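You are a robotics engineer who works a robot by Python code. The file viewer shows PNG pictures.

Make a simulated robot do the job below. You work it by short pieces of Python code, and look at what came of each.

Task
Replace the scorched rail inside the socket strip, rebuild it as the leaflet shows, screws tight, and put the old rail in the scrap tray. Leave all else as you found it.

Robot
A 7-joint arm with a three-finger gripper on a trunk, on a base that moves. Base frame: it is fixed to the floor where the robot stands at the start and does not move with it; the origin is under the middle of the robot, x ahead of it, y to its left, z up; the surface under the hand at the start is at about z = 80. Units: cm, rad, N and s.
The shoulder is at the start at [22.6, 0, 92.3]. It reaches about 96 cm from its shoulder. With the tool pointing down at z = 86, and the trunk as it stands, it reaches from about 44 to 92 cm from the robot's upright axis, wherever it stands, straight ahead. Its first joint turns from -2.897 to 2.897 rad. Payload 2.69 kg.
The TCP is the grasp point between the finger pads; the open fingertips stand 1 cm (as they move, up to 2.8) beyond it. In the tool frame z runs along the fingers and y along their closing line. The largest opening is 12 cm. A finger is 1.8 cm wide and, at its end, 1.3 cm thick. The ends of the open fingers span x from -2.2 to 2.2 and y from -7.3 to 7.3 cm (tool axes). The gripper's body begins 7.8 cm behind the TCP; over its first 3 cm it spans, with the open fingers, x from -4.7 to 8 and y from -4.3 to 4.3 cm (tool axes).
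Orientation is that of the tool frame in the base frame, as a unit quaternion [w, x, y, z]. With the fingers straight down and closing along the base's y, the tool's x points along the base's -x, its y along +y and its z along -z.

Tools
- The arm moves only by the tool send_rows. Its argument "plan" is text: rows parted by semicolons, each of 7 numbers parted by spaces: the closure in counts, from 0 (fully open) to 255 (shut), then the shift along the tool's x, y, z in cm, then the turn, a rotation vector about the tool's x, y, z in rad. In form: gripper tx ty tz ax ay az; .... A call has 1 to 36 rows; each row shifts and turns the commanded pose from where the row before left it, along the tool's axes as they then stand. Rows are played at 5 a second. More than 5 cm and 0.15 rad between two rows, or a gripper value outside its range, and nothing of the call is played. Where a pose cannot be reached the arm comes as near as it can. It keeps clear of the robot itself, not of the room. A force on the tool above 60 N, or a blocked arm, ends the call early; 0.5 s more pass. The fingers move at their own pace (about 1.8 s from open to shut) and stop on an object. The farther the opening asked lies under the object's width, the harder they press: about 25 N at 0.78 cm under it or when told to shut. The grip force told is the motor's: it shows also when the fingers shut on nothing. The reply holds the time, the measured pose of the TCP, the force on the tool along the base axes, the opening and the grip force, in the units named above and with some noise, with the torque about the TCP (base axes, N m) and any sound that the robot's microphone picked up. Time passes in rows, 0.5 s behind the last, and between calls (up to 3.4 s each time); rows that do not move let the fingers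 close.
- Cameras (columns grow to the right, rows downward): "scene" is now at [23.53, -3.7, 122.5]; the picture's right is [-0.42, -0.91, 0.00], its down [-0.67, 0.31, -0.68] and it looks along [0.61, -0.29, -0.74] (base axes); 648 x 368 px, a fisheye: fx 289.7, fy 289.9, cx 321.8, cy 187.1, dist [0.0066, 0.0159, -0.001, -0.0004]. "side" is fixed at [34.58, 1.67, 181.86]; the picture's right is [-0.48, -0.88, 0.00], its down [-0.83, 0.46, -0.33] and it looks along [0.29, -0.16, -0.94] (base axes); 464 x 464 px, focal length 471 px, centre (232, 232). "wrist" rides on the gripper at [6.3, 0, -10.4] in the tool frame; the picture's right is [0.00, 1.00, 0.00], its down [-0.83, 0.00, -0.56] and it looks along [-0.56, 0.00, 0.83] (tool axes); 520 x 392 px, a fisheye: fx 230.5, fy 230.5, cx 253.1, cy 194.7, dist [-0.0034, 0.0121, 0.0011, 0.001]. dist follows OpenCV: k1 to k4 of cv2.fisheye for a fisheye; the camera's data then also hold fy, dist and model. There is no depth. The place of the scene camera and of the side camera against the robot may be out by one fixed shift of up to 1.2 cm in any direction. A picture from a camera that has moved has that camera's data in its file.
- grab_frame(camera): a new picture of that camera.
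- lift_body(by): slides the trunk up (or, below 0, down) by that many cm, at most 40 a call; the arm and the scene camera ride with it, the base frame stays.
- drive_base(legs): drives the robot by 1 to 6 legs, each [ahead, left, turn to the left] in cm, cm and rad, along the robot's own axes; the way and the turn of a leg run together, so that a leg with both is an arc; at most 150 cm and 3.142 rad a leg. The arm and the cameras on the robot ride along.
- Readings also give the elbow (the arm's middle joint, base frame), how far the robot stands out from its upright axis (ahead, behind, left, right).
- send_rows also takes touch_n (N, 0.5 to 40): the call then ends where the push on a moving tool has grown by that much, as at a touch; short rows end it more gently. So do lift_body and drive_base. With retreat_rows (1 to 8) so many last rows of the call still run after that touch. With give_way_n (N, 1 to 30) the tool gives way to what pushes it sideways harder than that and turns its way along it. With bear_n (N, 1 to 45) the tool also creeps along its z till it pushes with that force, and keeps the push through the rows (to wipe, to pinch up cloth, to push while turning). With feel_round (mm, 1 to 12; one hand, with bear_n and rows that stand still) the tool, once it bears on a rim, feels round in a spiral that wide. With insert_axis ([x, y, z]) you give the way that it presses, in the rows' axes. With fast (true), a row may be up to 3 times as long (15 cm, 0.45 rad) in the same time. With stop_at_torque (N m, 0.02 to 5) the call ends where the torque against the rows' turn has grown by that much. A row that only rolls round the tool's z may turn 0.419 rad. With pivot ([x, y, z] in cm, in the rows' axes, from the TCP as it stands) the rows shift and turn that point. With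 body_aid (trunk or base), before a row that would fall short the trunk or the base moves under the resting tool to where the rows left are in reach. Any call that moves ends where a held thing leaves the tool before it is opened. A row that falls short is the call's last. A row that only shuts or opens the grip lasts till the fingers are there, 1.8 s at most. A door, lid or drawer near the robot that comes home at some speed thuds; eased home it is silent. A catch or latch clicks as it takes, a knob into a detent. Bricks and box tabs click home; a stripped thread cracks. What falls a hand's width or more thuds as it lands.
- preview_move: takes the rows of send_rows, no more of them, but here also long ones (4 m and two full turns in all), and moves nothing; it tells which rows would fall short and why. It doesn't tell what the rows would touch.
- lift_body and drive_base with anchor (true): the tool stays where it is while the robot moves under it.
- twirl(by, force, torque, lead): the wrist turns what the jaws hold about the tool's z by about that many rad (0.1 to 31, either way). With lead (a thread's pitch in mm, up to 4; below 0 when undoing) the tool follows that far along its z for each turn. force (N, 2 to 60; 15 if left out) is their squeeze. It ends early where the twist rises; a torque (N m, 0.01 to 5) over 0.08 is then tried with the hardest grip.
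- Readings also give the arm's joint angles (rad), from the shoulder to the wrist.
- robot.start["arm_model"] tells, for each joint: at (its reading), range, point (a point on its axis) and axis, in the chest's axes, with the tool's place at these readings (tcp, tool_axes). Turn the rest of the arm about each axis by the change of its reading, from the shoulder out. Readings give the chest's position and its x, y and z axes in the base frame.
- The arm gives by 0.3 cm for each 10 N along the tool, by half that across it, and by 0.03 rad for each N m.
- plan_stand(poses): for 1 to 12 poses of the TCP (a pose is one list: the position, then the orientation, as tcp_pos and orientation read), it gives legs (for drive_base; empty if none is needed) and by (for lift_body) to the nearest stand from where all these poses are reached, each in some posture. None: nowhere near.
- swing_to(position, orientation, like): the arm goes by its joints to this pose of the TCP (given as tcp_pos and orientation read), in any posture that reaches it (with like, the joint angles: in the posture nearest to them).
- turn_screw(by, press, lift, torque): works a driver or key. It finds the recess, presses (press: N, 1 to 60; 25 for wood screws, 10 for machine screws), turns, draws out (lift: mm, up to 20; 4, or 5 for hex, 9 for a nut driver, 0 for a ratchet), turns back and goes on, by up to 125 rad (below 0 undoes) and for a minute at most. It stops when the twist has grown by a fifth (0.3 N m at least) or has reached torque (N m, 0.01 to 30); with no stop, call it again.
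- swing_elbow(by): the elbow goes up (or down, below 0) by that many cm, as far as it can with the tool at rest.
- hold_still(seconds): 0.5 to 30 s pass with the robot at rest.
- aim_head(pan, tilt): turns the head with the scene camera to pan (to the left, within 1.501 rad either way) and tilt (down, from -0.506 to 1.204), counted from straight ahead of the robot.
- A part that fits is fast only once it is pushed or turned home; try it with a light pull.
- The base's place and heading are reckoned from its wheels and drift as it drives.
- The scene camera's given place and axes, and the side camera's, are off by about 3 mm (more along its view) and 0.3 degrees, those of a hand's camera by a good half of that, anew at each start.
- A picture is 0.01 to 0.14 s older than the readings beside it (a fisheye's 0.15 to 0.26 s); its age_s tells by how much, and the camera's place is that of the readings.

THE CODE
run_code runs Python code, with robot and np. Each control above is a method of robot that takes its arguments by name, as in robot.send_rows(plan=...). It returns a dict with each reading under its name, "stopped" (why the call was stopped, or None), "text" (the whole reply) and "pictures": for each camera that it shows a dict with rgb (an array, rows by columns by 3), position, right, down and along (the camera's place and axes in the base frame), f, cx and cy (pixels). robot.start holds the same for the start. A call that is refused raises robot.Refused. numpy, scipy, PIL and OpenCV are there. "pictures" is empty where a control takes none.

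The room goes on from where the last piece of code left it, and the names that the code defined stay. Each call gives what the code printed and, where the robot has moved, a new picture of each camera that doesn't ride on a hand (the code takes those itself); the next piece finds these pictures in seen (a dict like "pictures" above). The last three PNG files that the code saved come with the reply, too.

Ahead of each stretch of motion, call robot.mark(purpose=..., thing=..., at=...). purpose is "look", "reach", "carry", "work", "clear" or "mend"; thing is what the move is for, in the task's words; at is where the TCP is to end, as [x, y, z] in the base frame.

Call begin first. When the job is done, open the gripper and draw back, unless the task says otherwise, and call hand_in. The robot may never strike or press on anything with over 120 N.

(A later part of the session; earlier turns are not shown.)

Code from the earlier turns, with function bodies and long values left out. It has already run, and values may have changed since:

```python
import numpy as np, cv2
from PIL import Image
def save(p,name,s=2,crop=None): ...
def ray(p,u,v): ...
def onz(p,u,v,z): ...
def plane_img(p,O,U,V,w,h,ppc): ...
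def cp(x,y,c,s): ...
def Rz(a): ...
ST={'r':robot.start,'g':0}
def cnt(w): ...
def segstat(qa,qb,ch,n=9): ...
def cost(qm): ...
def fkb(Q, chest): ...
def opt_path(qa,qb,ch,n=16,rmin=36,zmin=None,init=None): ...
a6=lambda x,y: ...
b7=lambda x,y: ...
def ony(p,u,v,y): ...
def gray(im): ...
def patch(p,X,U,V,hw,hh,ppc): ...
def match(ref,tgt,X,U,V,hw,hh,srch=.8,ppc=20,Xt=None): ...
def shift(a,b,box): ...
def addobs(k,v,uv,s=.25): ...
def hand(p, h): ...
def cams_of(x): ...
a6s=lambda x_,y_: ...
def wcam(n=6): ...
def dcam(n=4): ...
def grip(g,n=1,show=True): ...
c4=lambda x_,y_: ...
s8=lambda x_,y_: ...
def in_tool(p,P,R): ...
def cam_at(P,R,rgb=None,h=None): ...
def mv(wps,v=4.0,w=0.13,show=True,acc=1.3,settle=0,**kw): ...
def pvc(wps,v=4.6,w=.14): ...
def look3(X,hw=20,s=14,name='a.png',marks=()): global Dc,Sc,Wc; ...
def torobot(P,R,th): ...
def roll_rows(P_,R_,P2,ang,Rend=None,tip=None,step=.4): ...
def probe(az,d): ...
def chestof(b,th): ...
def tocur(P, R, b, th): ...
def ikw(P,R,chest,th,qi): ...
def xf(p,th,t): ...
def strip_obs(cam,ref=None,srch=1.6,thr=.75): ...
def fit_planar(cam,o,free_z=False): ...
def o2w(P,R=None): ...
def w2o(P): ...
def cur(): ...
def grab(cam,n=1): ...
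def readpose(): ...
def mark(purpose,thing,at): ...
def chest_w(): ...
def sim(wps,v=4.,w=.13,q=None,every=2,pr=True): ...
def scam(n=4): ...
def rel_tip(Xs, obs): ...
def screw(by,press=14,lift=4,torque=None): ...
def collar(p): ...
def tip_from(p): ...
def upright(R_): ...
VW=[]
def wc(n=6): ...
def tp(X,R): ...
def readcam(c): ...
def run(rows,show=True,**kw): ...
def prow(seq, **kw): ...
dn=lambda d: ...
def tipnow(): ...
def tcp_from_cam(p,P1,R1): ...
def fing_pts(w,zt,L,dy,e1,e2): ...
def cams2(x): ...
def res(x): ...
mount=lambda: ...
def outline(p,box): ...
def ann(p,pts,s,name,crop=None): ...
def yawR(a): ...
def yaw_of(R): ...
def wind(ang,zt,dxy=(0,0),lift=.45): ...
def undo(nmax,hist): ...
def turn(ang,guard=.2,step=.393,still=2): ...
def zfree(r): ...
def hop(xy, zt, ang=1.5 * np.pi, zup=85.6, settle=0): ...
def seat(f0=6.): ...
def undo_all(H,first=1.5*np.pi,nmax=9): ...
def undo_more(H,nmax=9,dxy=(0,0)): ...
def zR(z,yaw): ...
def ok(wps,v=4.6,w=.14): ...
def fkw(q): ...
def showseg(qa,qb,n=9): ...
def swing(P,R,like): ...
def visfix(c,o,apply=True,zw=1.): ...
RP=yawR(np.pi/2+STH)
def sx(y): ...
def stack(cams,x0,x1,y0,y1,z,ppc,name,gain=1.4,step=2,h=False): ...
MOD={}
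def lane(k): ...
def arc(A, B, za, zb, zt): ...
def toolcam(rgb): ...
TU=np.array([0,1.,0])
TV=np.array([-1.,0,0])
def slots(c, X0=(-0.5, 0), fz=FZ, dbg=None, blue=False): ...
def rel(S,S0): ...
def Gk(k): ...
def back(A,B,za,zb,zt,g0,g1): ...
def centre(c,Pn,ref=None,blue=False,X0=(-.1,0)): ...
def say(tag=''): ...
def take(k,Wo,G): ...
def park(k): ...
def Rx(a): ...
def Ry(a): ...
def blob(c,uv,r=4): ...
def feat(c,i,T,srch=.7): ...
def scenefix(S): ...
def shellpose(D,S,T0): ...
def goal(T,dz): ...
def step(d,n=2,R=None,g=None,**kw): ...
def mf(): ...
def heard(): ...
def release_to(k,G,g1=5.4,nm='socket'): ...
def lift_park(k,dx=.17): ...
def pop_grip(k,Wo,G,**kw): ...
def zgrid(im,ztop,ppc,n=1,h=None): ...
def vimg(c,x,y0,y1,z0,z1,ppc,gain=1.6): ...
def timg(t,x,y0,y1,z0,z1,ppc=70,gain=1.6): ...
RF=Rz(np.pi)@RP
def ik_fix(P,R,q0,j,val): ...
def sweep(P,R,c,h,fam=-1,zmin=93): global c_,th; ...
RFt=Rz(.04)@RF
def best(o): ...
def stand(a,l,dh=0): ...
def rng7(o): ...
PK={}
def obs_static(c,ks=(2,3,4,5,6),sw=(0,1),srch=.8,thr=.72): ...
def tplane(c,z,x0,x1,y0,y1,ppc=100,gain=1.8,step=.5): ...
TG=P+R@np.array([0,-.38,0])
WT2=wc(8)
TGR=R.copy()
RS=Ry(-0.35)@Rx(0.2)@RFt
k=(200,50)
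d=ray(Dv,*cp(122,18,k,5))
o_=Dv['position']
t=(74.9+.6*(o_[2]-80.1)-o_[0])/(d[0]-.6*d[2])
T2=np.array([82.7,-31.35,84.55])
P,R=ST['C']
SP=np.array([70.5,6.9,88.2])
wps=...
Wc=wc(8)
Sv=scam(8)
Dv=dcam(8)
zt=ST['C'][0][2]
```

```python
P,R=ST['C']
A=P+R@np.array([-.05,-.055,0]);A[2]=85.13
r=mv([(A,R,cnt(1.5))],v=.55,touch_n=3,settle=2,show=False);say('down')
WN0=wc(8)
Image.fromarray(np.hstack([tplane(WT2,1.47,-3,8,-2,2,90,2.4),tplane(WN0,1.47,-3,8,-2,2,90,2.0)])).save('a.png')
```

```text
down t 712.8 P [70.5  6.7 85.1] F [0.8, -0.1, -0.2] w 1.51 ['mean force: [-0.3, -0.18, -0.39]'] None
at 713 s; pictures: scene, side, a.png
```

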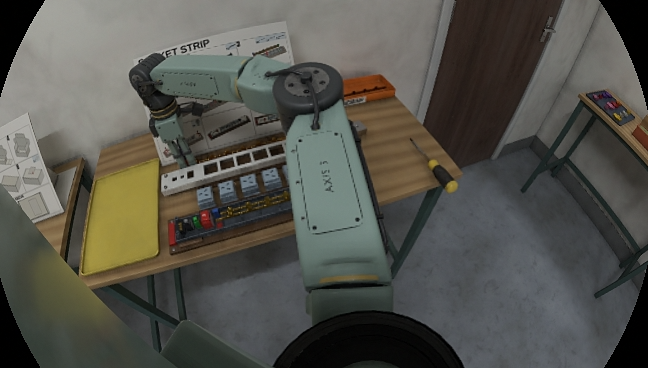

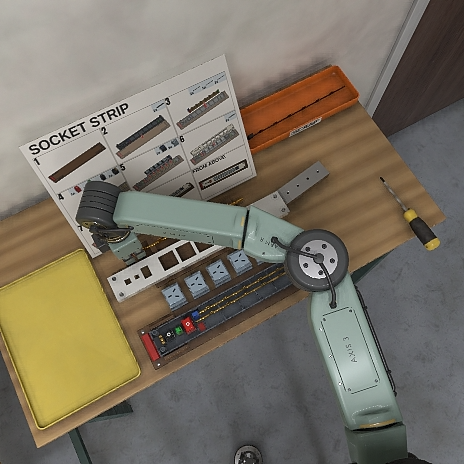

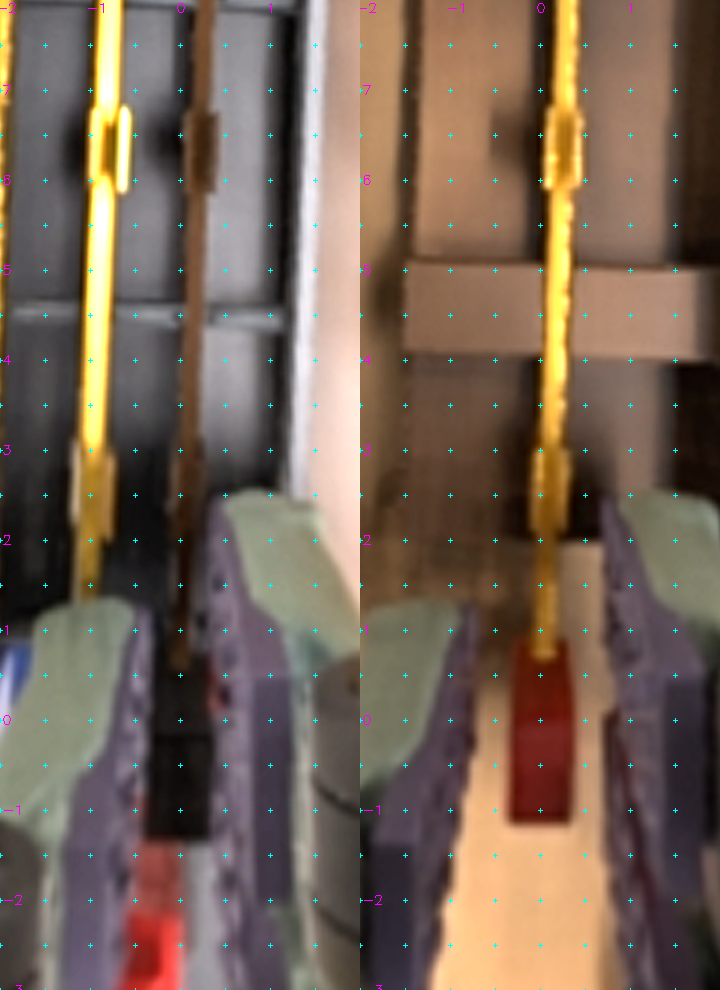

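```python
P,R=ST['C']
A=P+R@np.array([.04,0,.14])
mv([(A,R)],v=.5,show=False)
grip(255,2,show=False);say('closed')
WN1=wc(8)
mark('carry','spare rail',TG)
r=mv([(A+[0,0,1.3],R)],v=.45,touch_n=3,show=False);say('lift');print(ST['r']['torque'])
if not r['stopped']:
    wps=[(A+[0,0,4.2],R),([66,5.6,91],R),([54,1.7,91],R),(TG+[0,0,4.4],R),(TG+[0,0,3.3],R)]
    if ok(wps): mv(wps,v=2.8,acc=.8,settle=4,show=False);say('over')
Wc=wc(8);Sv=scam(8);Dv=dcam(8)
save(Wc,'a.png',2);save(Sv,'b.png',5,(150,140,400,270))
Image.fromarray(np.hstack([tplane(WT2,3.4,-3,10,-4,2,70,2),tplane(WN1,3.4,-3,10,-2,2,70),tplane(Wc,3.4,-3,10,-4,2,70)])).save('c.png')
```

```text
closed t 714.6 P [70.63  6.68 84.97] F [0.3, -0.3, 0.2] w 0.85 ['mean force: [0.02, 0.23, 0.06]'] None
lift t 716.1 P [70.63  6.69 86.2 ] F [0.1, 0.2, -1.3] w 0.85 [] None
[0.08, -0.02, -0.08]
over t 719.8 P [49.4   0.1  88.69] F [0.2, 0.1, -0.9] w 0.85 ['mean force: [0.11, -0.25, -0.78]'] None
at 720 s; pictures: scene, side, a.png, b.png, c.png
```

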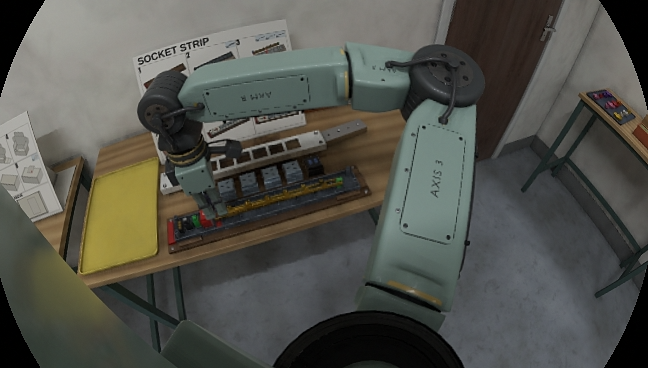

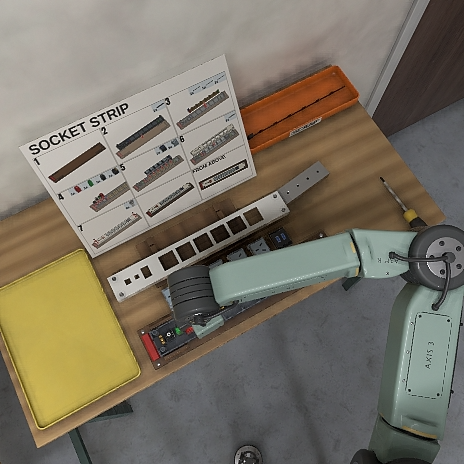

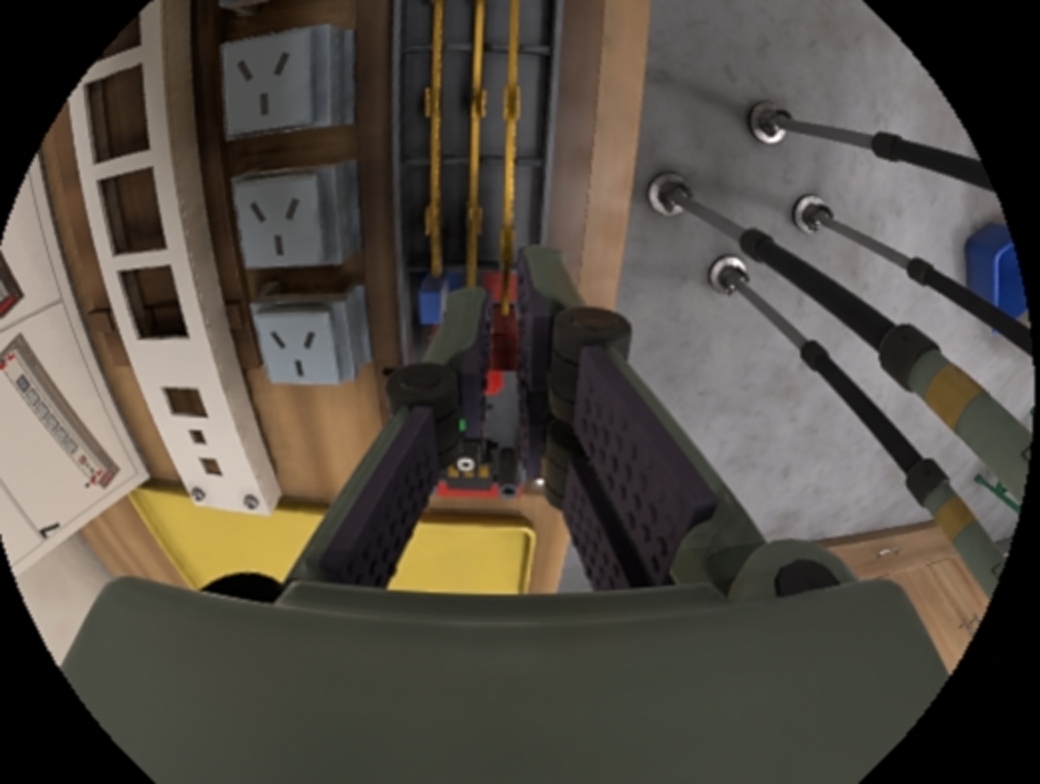

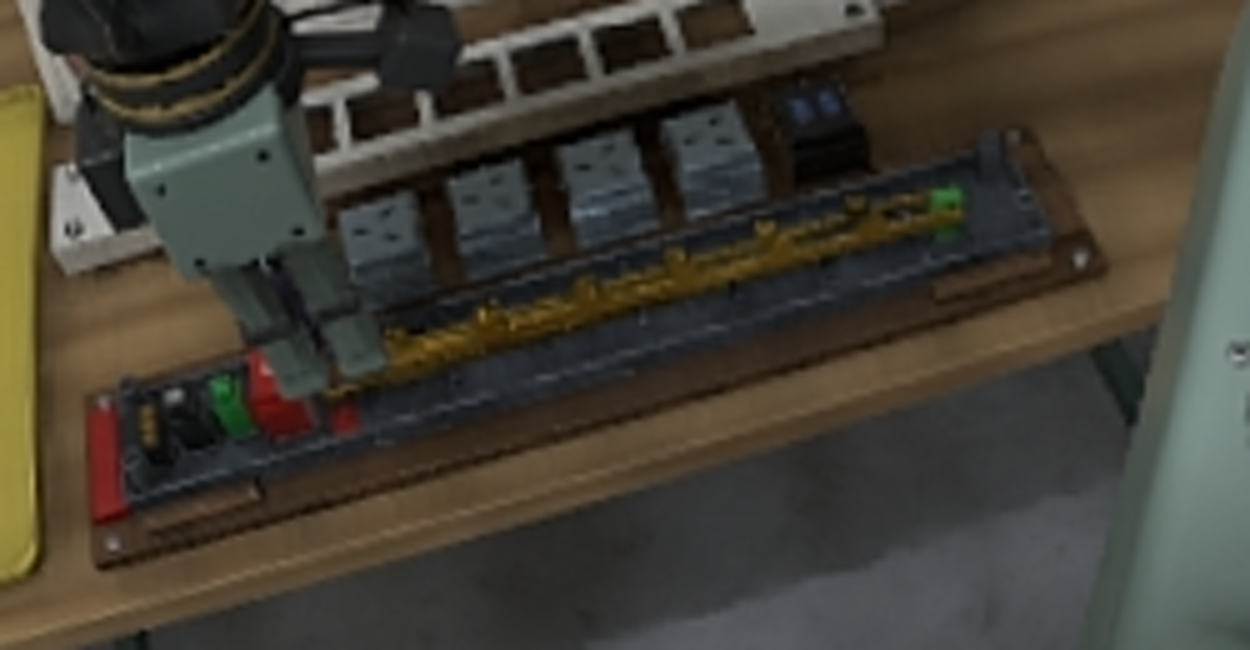

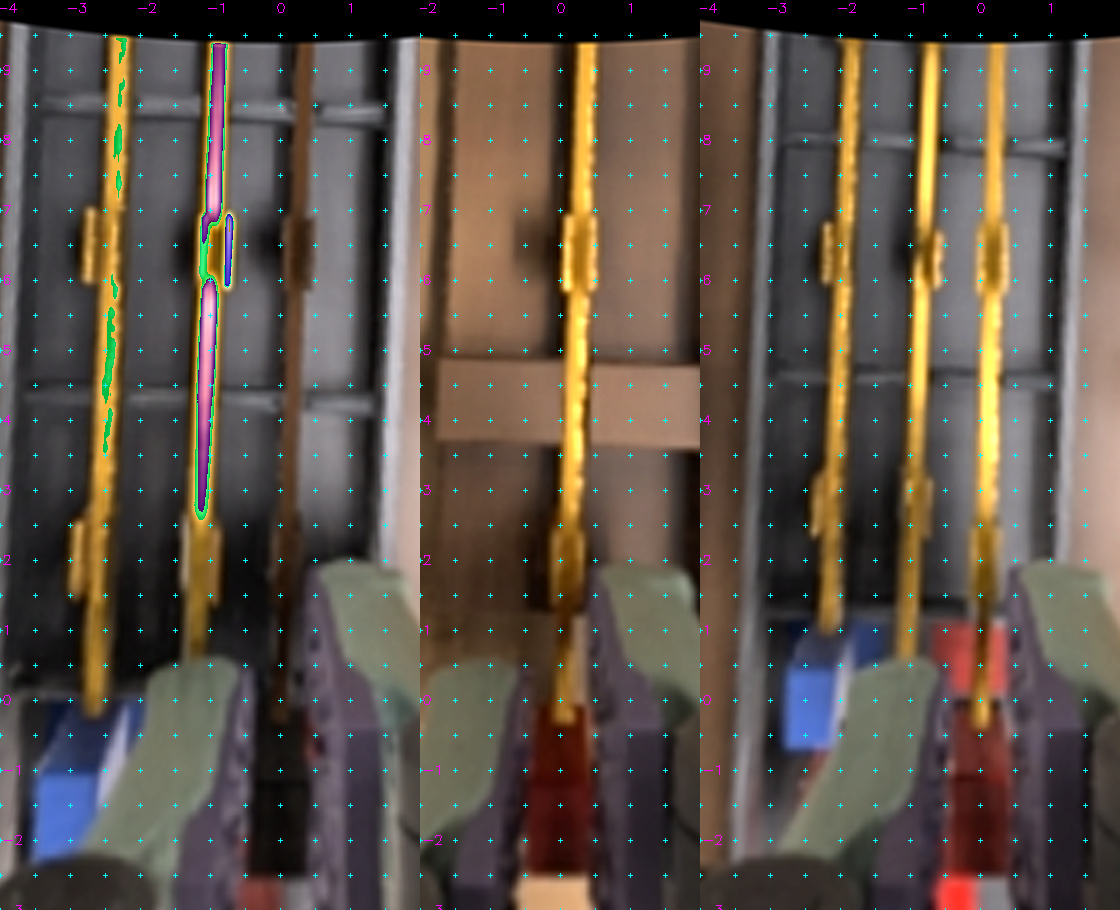

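```python
def linefit(c,z,y0,sl,xs,hw=.35,mode='bright',ppc=50):
    t=toolcam(c['rgb']);pts=[]
    for x in xs:
        a=patch(t,[x,y0+sl*x,z],TU,TV,hw,.12,ppc).mean(0)
        g={'bright':a.mean(1),'gold':a[:,0]-a[:,2],'brown':(a[:,0]-a[:,2])}[mode]
        w=np.clip(g-(g.min()+.5*(g.max()-g.min())),0,None);u=(np.arange(len(g))-int(hw*ppc))/ppc
        pts.append((x,y0+sl*x+(w*u).sum()/w.sum()))
    p=np.array(pts);k=np.polyfit(p[:,0],p[:,1],1);return np.r_[k[::-1],np.std(np.polyval(k,p[:,0])-p[:,1])]
xs=np.r_[np.arange(3.1,5.7,.2),np.arange(7.2,9.3,.2)]
xs2=np.r_[.6,.8,1.,1.2,xs]
def lines(c,h,new=True):
    out={}
    out['rail']=linefit(c,3.4,0,.033,xs2,mode='gold')
    out['nearwall']=linefit(c,3.0+h,1.35,.04,np.arange(3,9.3,.25),hw=.3)
    out['farwall']=linefit(c,3.0+h,-4.0,.04,np.arange(-.5,9.3,.25),hw=.3)
    out['mid']=linefit(c,3.4+h,-1.25,.04,xs2,mode='gold')
    for k,v in out.items(): print('  ',k,v.round(4))
    return out
print('teach');LT=lines(WT2,0)
print('now');LN=lines(Wc,3.3)
print('rack');print(linefit(WN1,3.4,0,.033,xs2,mode='gold'))
S1=scenefix(Sv)
im=vimg(S1,49.35,-29,5,80.5,88,36,1.8);Image.fromarray(im).save('a.png')
Image.fromarray(np.hstack([tplane(WT2,3.75,-1,10,-4.5,2,80,2.0),tplane(Wc,3.75+3.3,-1,10,-4.5,2,80,2.0)])).save('b.png')
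```

```text
teach
   rail [0.007 0.037 0.009]
   nearwall [1.489 0.033 0.005]
   farwall [-3.994  0.039  0.027]
   mid [-1.243  0.039  0.004]
now
   rail [0.    0.027 0.015]
   nearwall [1.449 0.038 0.01 ]
   farwall [-4.047  0.043  0.008]
   mid [-1.281  0.041  0.004]
rack
[0.059 0.035 0.009]
scene fix 3 [-0.15 -0.16 -0.17] 0.13
at 720 s; pictures: a.png, b.png
```

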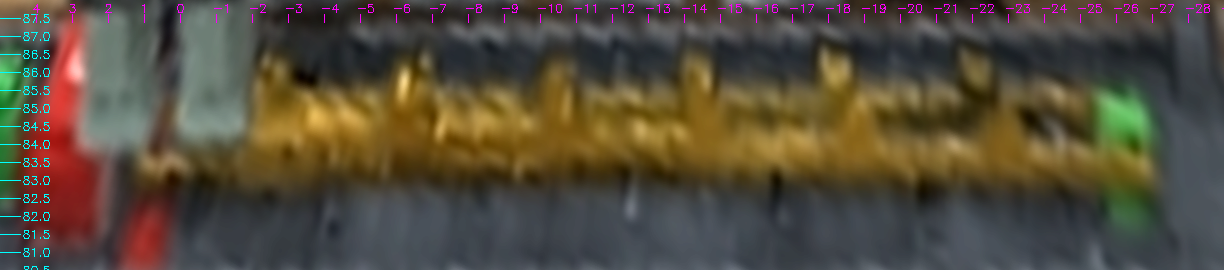

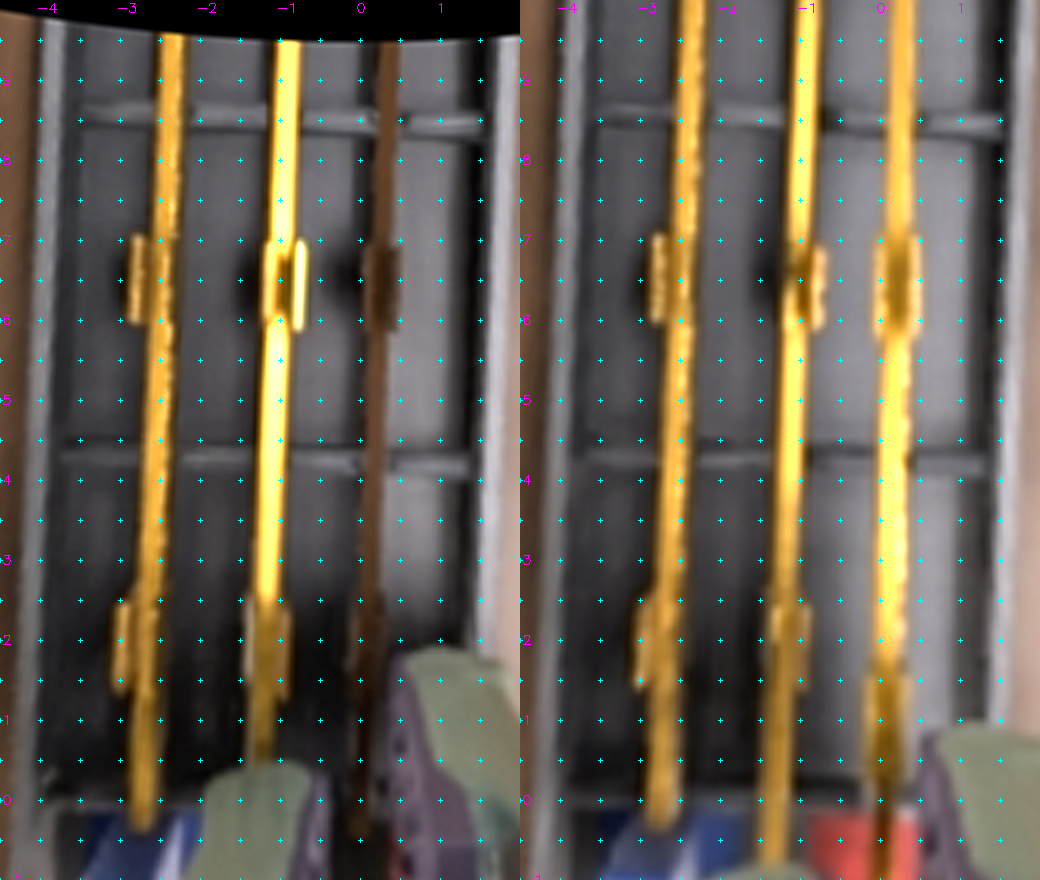

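```python
P,R=ST['C']
def rot_about(P,R,Q,piv):
    X=P+R@np.array(piv);Rn=Q@R;return X-Rn@np.array(piv),Rn
PIV=[-.7,0,3.4]
Pn,Rn=rot_about(P+R@np.array([0,-.04,0])+[0,0,-1.6],R,Rx(-.075)@Rz(-.0135),PIV)
mv([(Pn,Rn)],v=.5,w=.025,settle=4,show=False);say()
Wc=wc(8);Sv=scam(8);S1=scenefix(Sv)
def wline(c,z,x0,ys,hw=.35,mode='gold',ppc=50,zs=0.):
    pts=[]
    for y in ys:
        a=patch(c,[x0-0.0033*y,y,z+zs*(y-1)],np.array([1.,0,0]),np.array([0,1.,0]),hw,.12,ppc).mean(0)
        if mode=='gold': g=np.minimum((a[:,0]-a[:,2])/(a[:,0]+20),.62)
        else: g=a.mean(1)
        w=np.clip((g-g.min())/(g.max()-g.min())-.35,0,.3);u=(np.arange(len(g))-int(hw*ppc))/ppc
        pts.append((y,x0-0.0033*y+(w*u).sum()/w.sum()))
    p=np.array(pts);k=np.polyfit(p[:,0]-1,p[:,1],1);return np.r_[k[::-1],np.std(np.polyval(k,p[:,0]-1)-p[:,1])]
ys=0.4-np.r_[np.arange(.6,1.3,.2),np.arange(3.1,5.6,.2),np.arange(7.2,9.0,.2)]
def wl(c,h,zs=0.):
    o=dict(rail=wline(c,82.05+h,49.38,ys,zs=zs),mid=wline(c,82.05,50.62,ys),blue=wline(c,82.05,52.1,ys),near=wline(c,82.47,47.92,np.arange(-8.5,-2.6,.25),.3,'b'),far=wline(c,82.47,53.35,np.arange(-8.5,.5,.25),.3,'b'))
    for k,v in o.items(): print('  ',k,v[0].round(3),'%.4f'%v[1],v[2].round(3))
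    return o
print('teach');LT=wl(cam_at(TG,TGR,WT2['rgb']),0)
print('now');LN=wl(Wc,1.7)
Image.fromarray(vimg(S1,49.35,-29,5,80.5,88,36,1.8)).save('a.png')
stack([cam_at(TG,TGR,WT2['rgb']),Wc],46.5,54.5,-10,3,81.8,70,'b.png',gain=1.9,step=1)
```

```text
t 721.9 P [49.46  0.31 87.07] F [-0.2, 0.6, -0.3] w 0.85 ['mean force: [-0.11, 0.09, -0.72]'] None
scene fix 3 [-0.15 -0.16 -0.18] 0.13
teach
   rail 49.38 -0.0076 0.015
   mid 50.624 -0.0063 0.008
   blue 52.056 -0.0016 0.008
   near 47.842 -0.0065 0.004
   far 53.419 0.0022 0.012
now
   rail 49.412 -0.0031 0.006
   mid 50.579 0.0011 0.009
   blue 52.022 0.0025 0.006
   near 47.846 -0.0008 0.003
   far 53.362 0.0031 0.006
at 722 s; pictures: scene, side, a.png, b.png
```

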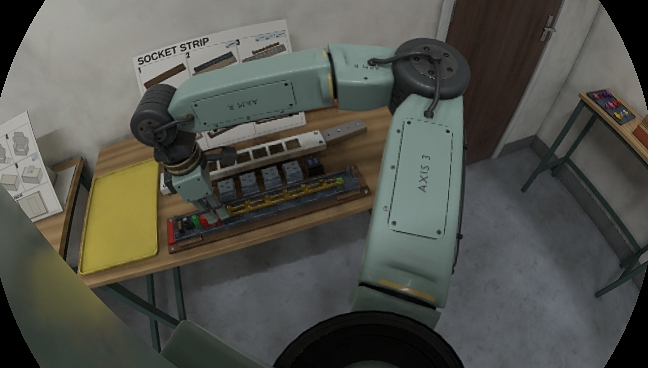

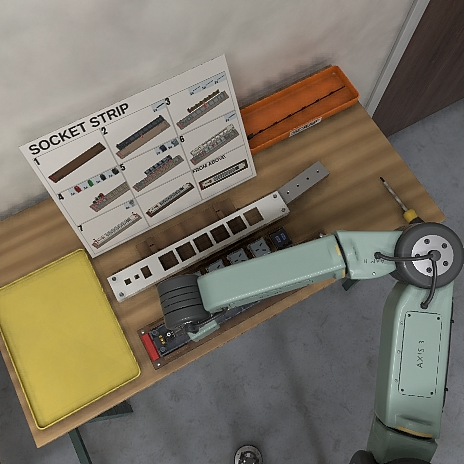

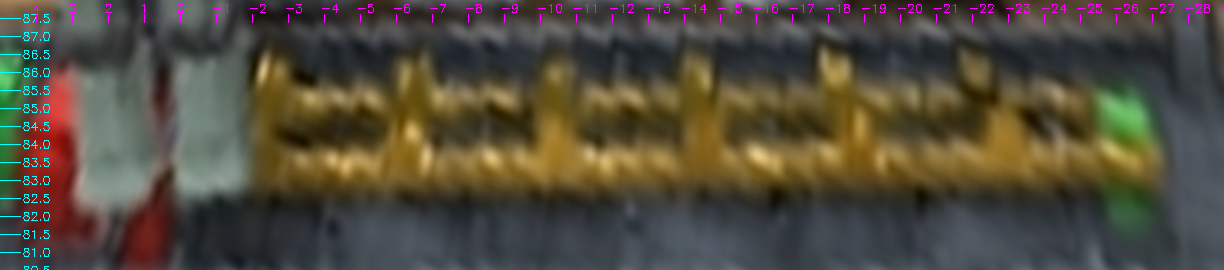

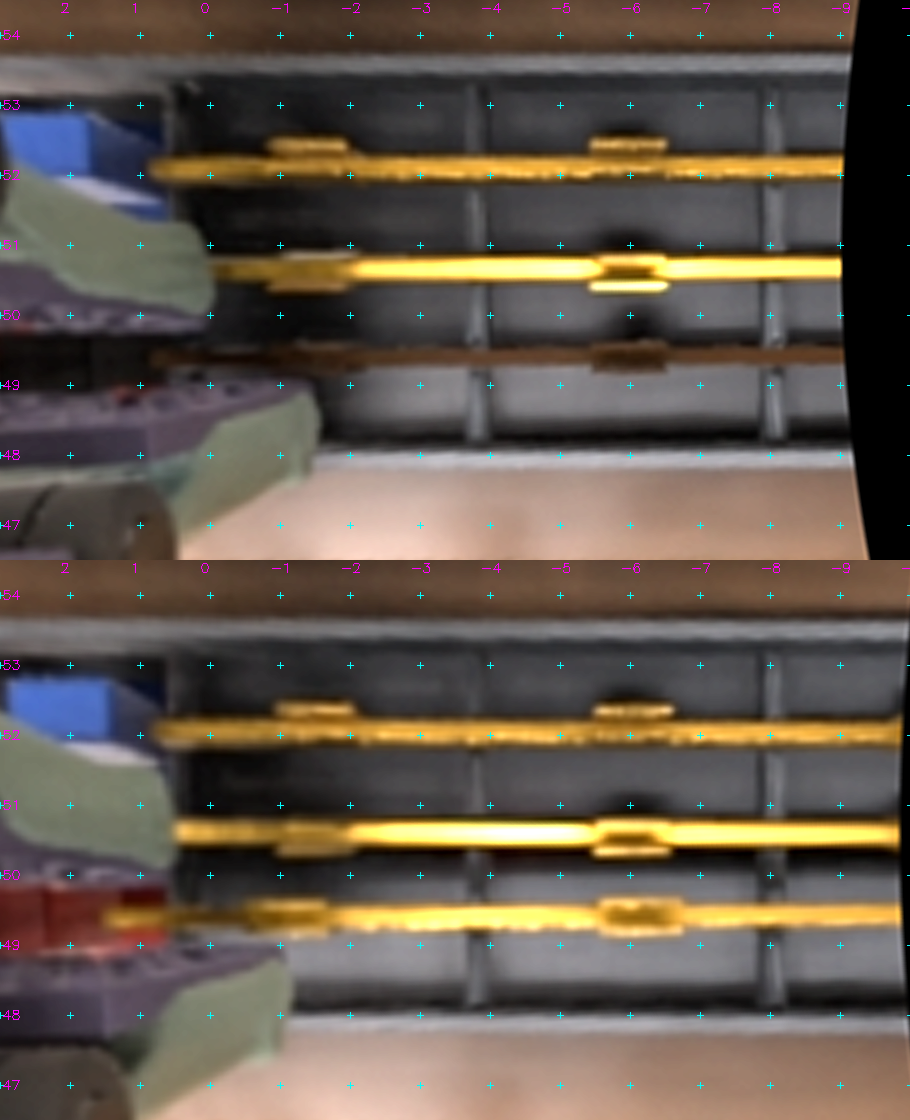

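```python
P,R=ST['C']
Pn,Rn=rot_about(P+[-.06,0,-.6],R,Rz(-.002),PIV)
r=mv([(Pn,Rn),(Pn+[0,0,-1.25],Rn)],v=.2,touch_n=2.5,show=False);say();print(ST['r']['torque'],Pn[2]-1.25+.15)
if r['stopped']: ST['C']=(np.r_[Pn[:2],ST['C'][0][2]+.08],Rn)
grip(255,3,show=False);say();print(ST['r']['torque'])
Wc=wc(8);Sv=scam(8);S1=scenefix(Sv)
LN=wl(Wc,0)
Image.fromarray(vimg(S1,49.35,-29,5,80.5,88,36,1.8)).save('a.png')
stack([cam_at(TG,TGR,WT2['rgb']),Wc],46.5,54.5,-10,3,81.8,70,'b.png',gain=1.9,step=1)
```

```text
t 724.7 P [49.43  0.27 85.44] F [0.3, -0.1, 0.9] w 0.85 [] stopped in row 11: the force on the tool changed by as much as was asked; the commanded pose now lies on the row's line, as far along as the tool got
[0.05, 0.0, -0.05] 85.51286948919382
 t 725.4 P [49.43  0.28 85.44] F [-0.2, -0.2, 0.7] w 0.85 ['mean force: [-0.03, -0.32, 0.18]'] None
[0.05, 0.0, 0.0]
scene fix 3 [-0.15 -0.16 -0.19] 0.13
   rail 49.352 -0.0038 0.01
   mid 50.585 -0.0026 0.006
   blue 51.989 -0.0014 0.006
   near 47.825 -0.0054 0.004
   far 53.346 0.0021 0.007
at 725 s; pictures: scene, side, a.png, b.png
```

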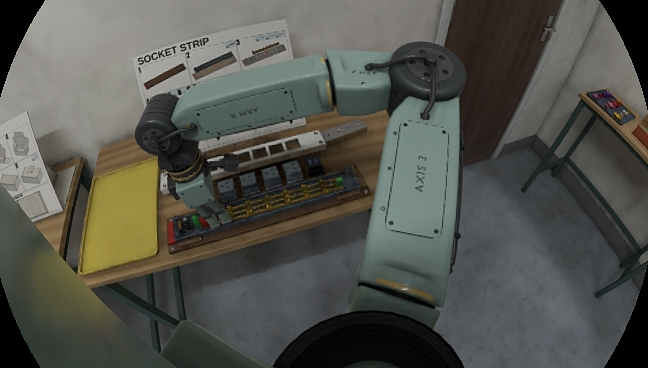

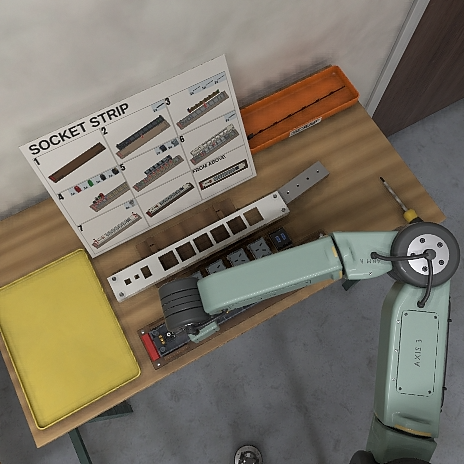

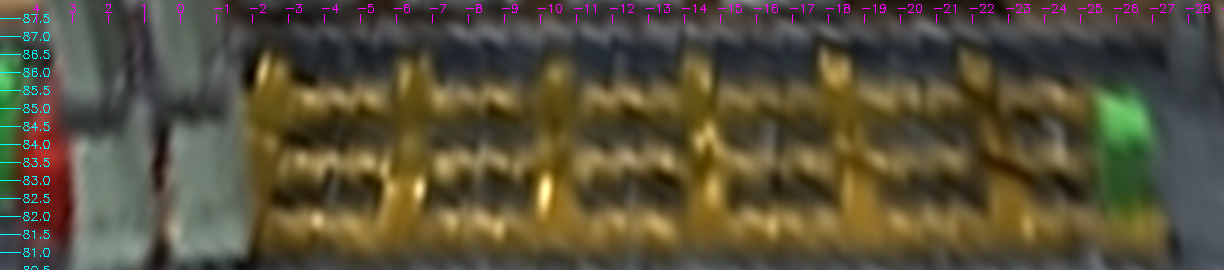

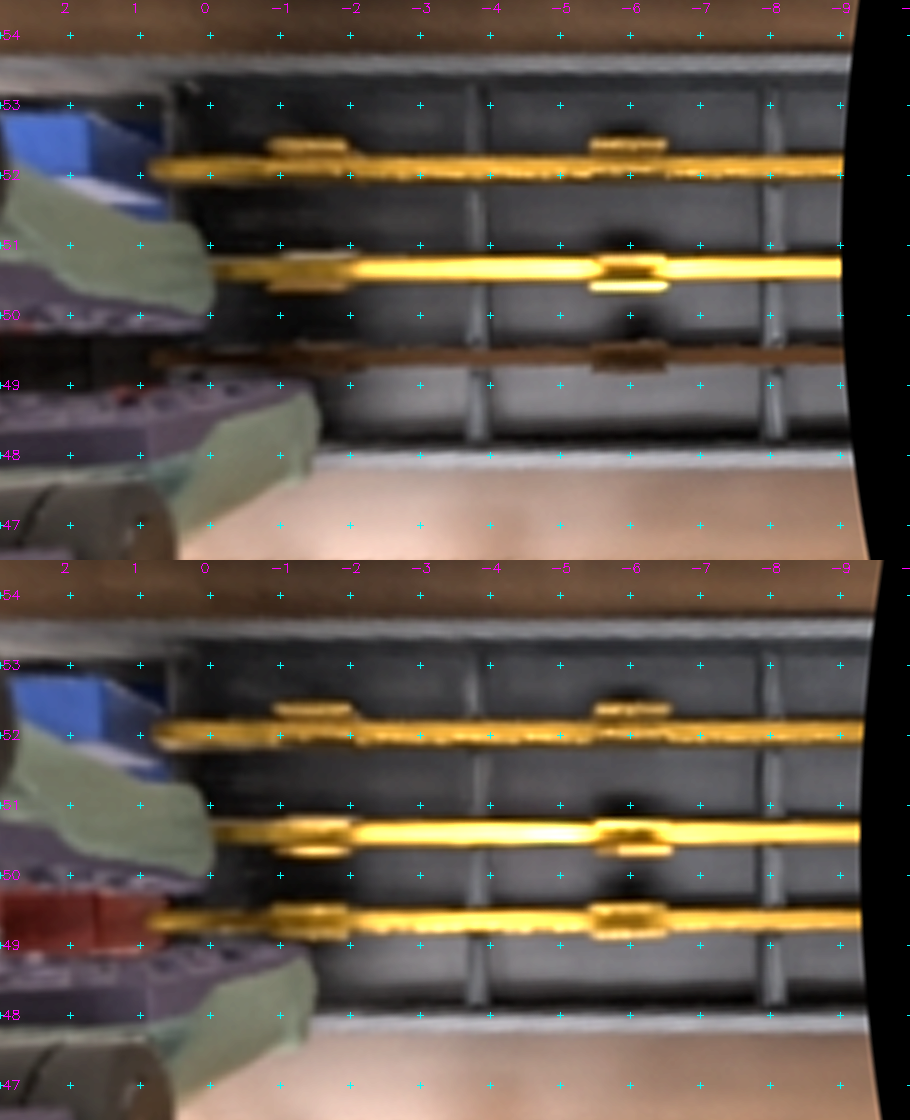

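```python
P,R=ST['C']
Pn,Rn=rot_about(P+[0,0,-.3],R,Rx(.06),PIV)
mark('work','spare rail',Pn)
r=mv([(Pn,Rn)],v=.2,w=.02,settle=3,show=False);say();print(ST['r']['torque'])
Wc=wc(8);Sv=scam(8);S1=scenefix(Sv)
Image.fromarray(vimg(S1,49.35,-29,5,80.5,88,36,1.8)).save('a.png')
# tunnel of a parked module, seen from its right side
M=MOD[2];X=PK[2]
ims=[np.clip(plane_img(c,[X[0]+3,X[1]-2.15,84],[-1,0,0],[0,0,-1],6,4.5,90)*2.2,0,255).astype(np.uint8) for c in (Wc,[v for v in VW if abs(v['position'][2]-98.8)<.5 and abs(v['position'][1]+6)<.6][0])]
Image.fromarray(np.hstack(ims)).save('b.png')
save(np.clip(MOD[2]['Wp']['rgb']*2.0,0,255).astype(np.uint8),'c.png',10,(200,115,305,205))
```

```text
t 727.3 P [49.36  0.17 85.38] F [-0.4, -1.0, 7.1] w 0.85 ['mean force: [-0.51, -1.22, 7.21]'] None
[-0.06, 0.0, -0.03]
scene fix 3 [-0.12 -0.13 -0.25] 0.1
at 727 s; pictures: scene, side, a.png, b.png, c.png
```

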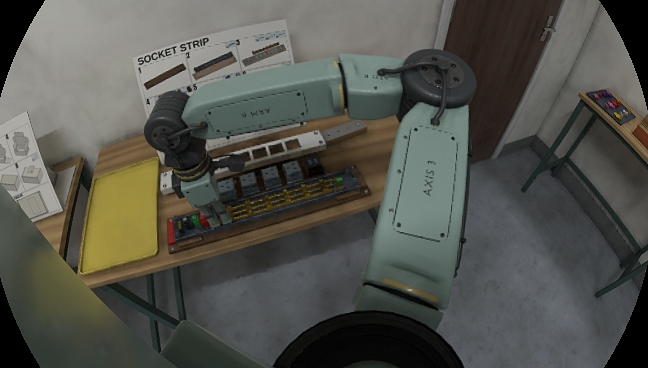

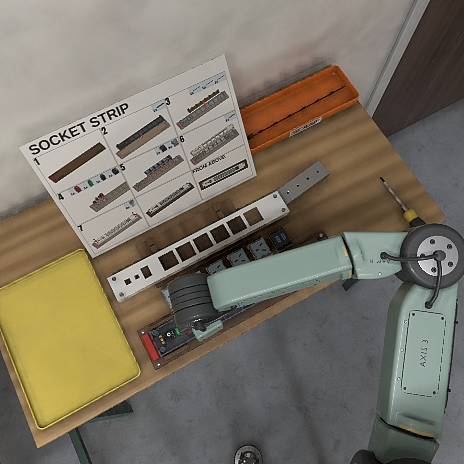

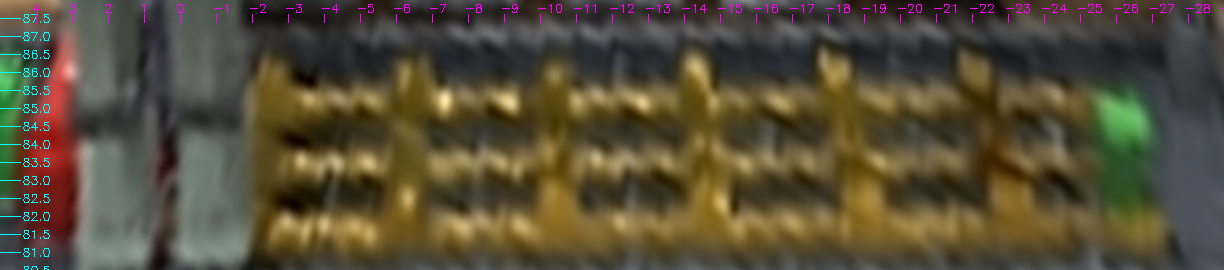

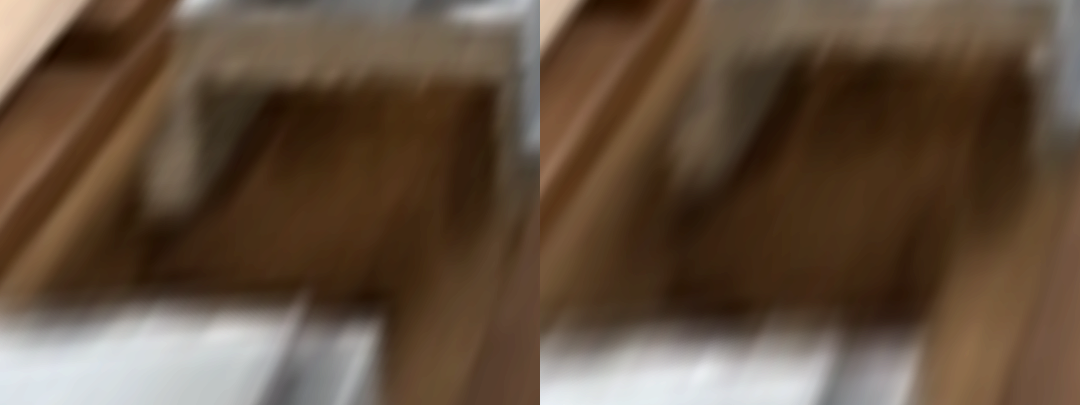

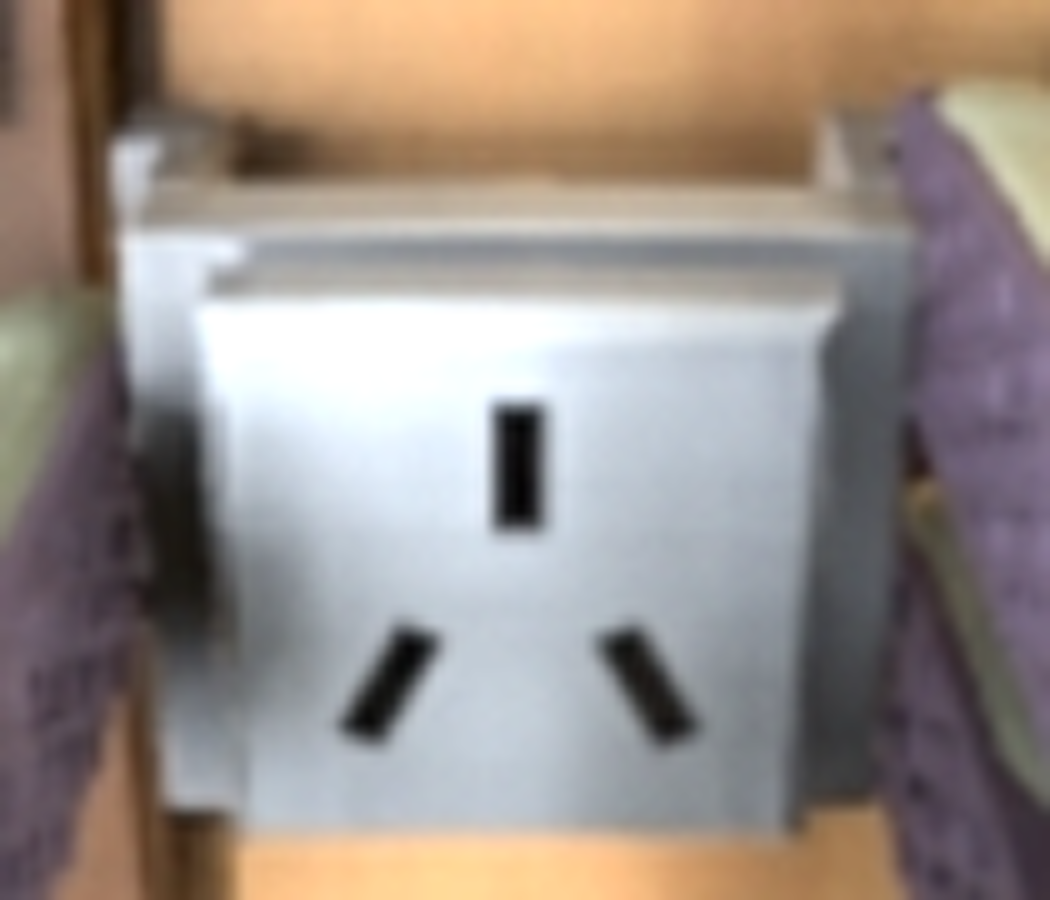

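```python
t=toolcam(MOD[2]['Wp']['rgb']);k=(200,115)
for z in (3.2,4.1):
    print(z,[onz(t,*cp(x,y,k,10),z).round(2) for x,y in ((120,135),(235,125),(820,120),(900,120))])
print([onz(t,*cp(x,y,k,10),1.4).round(2) for x,y in ((120,235),(915,235),(160,810),(880,800))])
print([onz(t,*cp(x,y,k,10),.72).round(2) for x,y in ((200,310),(835,310),(245,835),(790,835))])
stack([Wc],46.5,54.5,-10,3,83.1,90,'b.png',gain=1.9,step=1)
print(wl(Wc,0))
```

```text
3.2 [array([ 1.7 , -2.48,  3.2 ]), array([ 1.74, -1.76,  3.2 ]), array([1.78, 1.79, 3.2 ]), array([1.8 , 2.28, 3.2 ])]
4.1 [array([ 1.42, -2.64,  4.1 ]), array([ 1.47, -1.88,  4.1 ]), array([1.51, 1.9 , 4.1 ]), array([1.53, 2.43, 4.1 ])]
[array([ 1.68, -2.18,  1.4 ]), array([1.69, 2.1 , 1.4 ]), array([-2.06, -2.25,  1.4 ]), array([-1.97,  2.2 ,  1.4 ])]
[array([ 1.51, -1.66,  0.72]), array([1.51, 1.6 , 0.72]), array([-1.77, -1.63,  0.72]), array([-1.76,  1.56,  0.72])]
   rail 49.367 -0.0030 0.009
   mid 50.605 -0.0016 0.008
   blue 51.989 0.0011 0.005
   near 47.849 -0.0069 0.006
   far 53.309 0.0037 0.007
{'rail': array([49.367, -0.003,  0.009]), 'mid': array([50.605, -0.002,  0.008]), 'blue': array([51.989,  0.001,  0.005]), 'near': array([47.849, -0.007,  0.006]), 'far': array([53.309,  0.004,  0.007])}
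at 727 s; pictures: b.png
```

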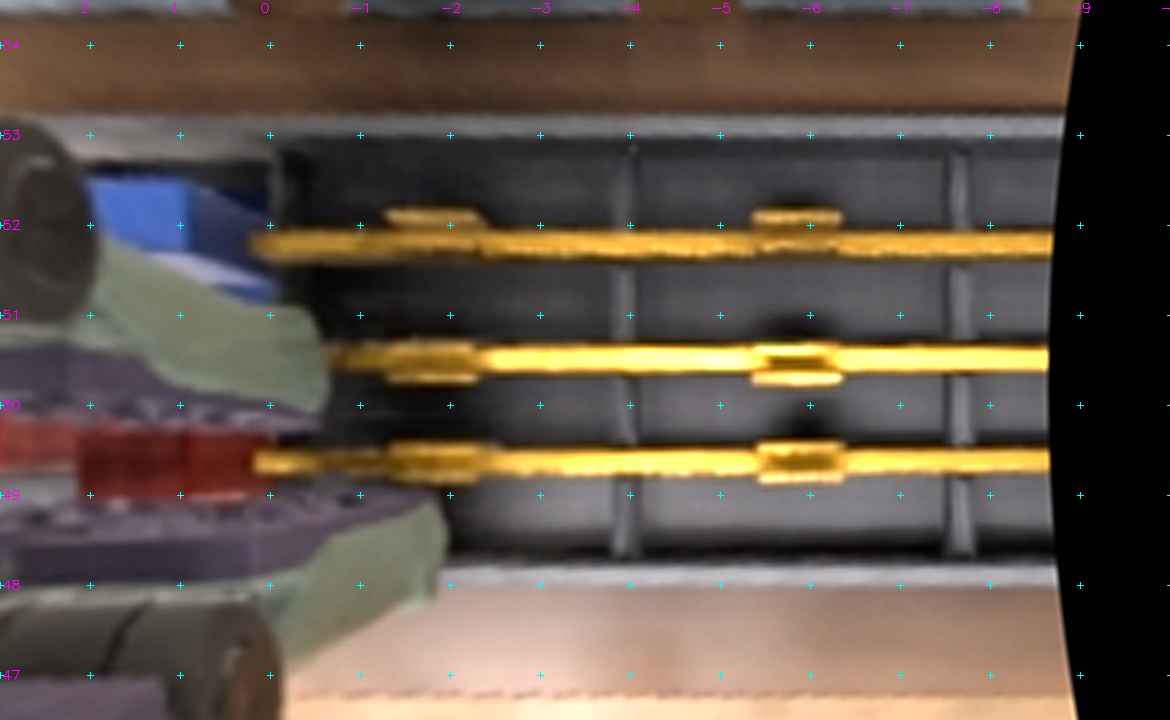

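```python
cand=[v for v in VW if abs(v['position'][1]-0.4)<.7 and v['position'][0]<52 and v['position'][2]<97.2]
print(len(cand))
sel=cand[-5:]
Image.fromarray(np.hstack([cv2.resize(np.clip(v['rgb'][10:135,200:312]*1.6,0,255).astype(np.uint8),None,fx=2.6,fy=2.6,interpolation=cv2.INTER_CUBIC) for v in sel])).save('a.png')
P,R=ST['C']
mark('clear','spare rail',P+[0,0,3])
mv([(P+[0,0,.24],R)],v=.3,settle=2,show=False);say()
grip(cnt(1.35),3,show=False);say()
WN3=wc(8)
stack([Wc,WN3],46.5,54.5,-10,3,83.1,70,'b.png',gain=1.9,step=1)
```

```text
10
 t 728.4 P [49.36  0.12 85.38] F [-0.3, 0.3, 0.7] w 0.85 ['mean force: [0.61, 0.35, -0.31]'] None
 t 729.6 P [49.36  0.13 85.39] F [-0.7, 0.4, -0.6] w 1.31 ['mean force: [0.0, 0.21, 0.1]'] None
at 730 s; pictures: scene, side, a.png, b.png
```

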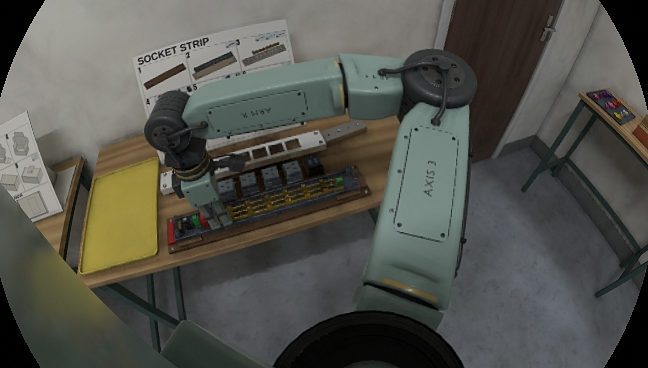

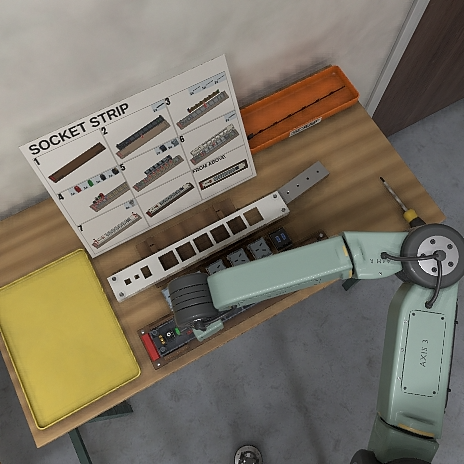

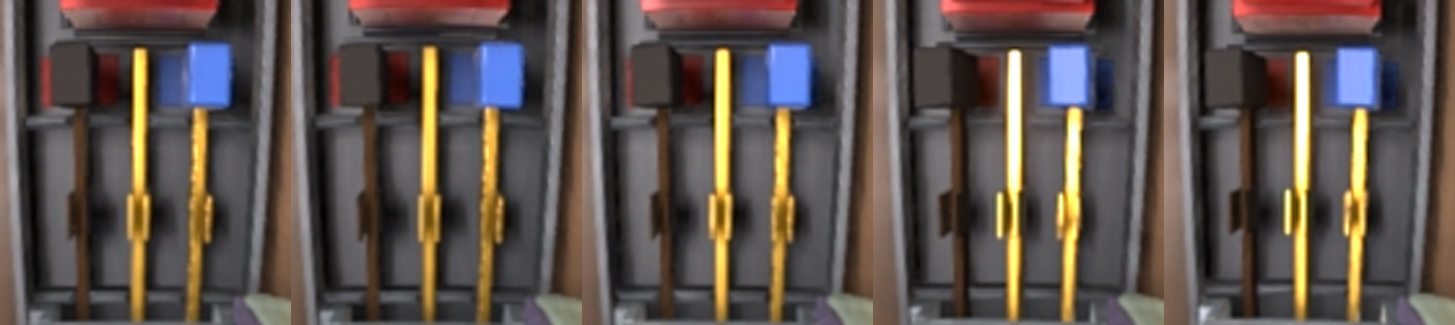

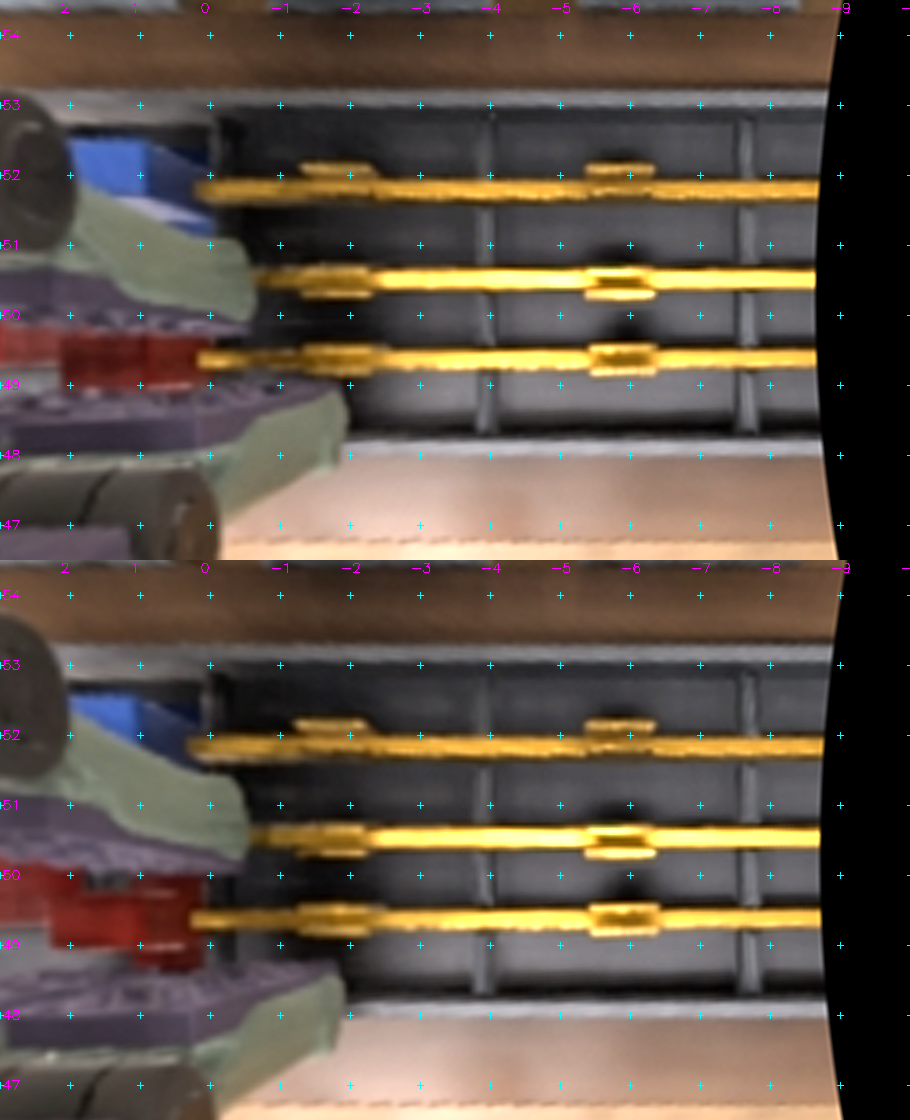

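```python
P,R=ST['C']
BT=np.array([52.2,0.35,88.0])
wps=[(P+[0,0,2.6],R),([50.6,.4,89.0],Rz(np.pi/2)@RF),(BT,RP,cnt(1.3))]
if ok(wps):
    mark('mend','blue rail',[51.92,.35,85.9])
    mv(wps,v=3,w=.148,settle=3)
Wc=wc(8);zt=ST['C'][0][2]
save(Wc,'a.png',2)
Image.fromarray(np.hstack([tplane(Wc,zt-84.0,-3,5,-4,2,90),tplane(Wc,zt-82.05,-3,5,-4.5,2,90)])).save('b.png')
o=obs_static(Wc,ks=(2,3));
```

```text
t 735.3 tcp [52.77, -1.19, 88.03] q [-0.001, 0.714, 0.7, -0.003] F [-0.3, -0.5, 0.1] T [-0.05, 0.03, -0.03] w 1.31 gf 0.1 stop: None
    mean force: [-0.11, -0.01, -0.09]
    joint angles: [-0.042, 1.665, -1.381, 2.026, -1.396, 1.703, -0.283]
    joints allow a turn about the tool's z of: [3.316, -2.618]
    stops so far: 1, the hardest at 64 N
    resid [ 0.06 -0.41  0.03] [-2.3  5.4  1.7]
m 0 [0.06 0.36 0.  ] 0.98
m 1 [0.07 0.36 0.  ] 0.97
p 2 [0.07 0.39 0.  ] 0.96
at 735 s; pictures: scene, side, a.png, b.png
```

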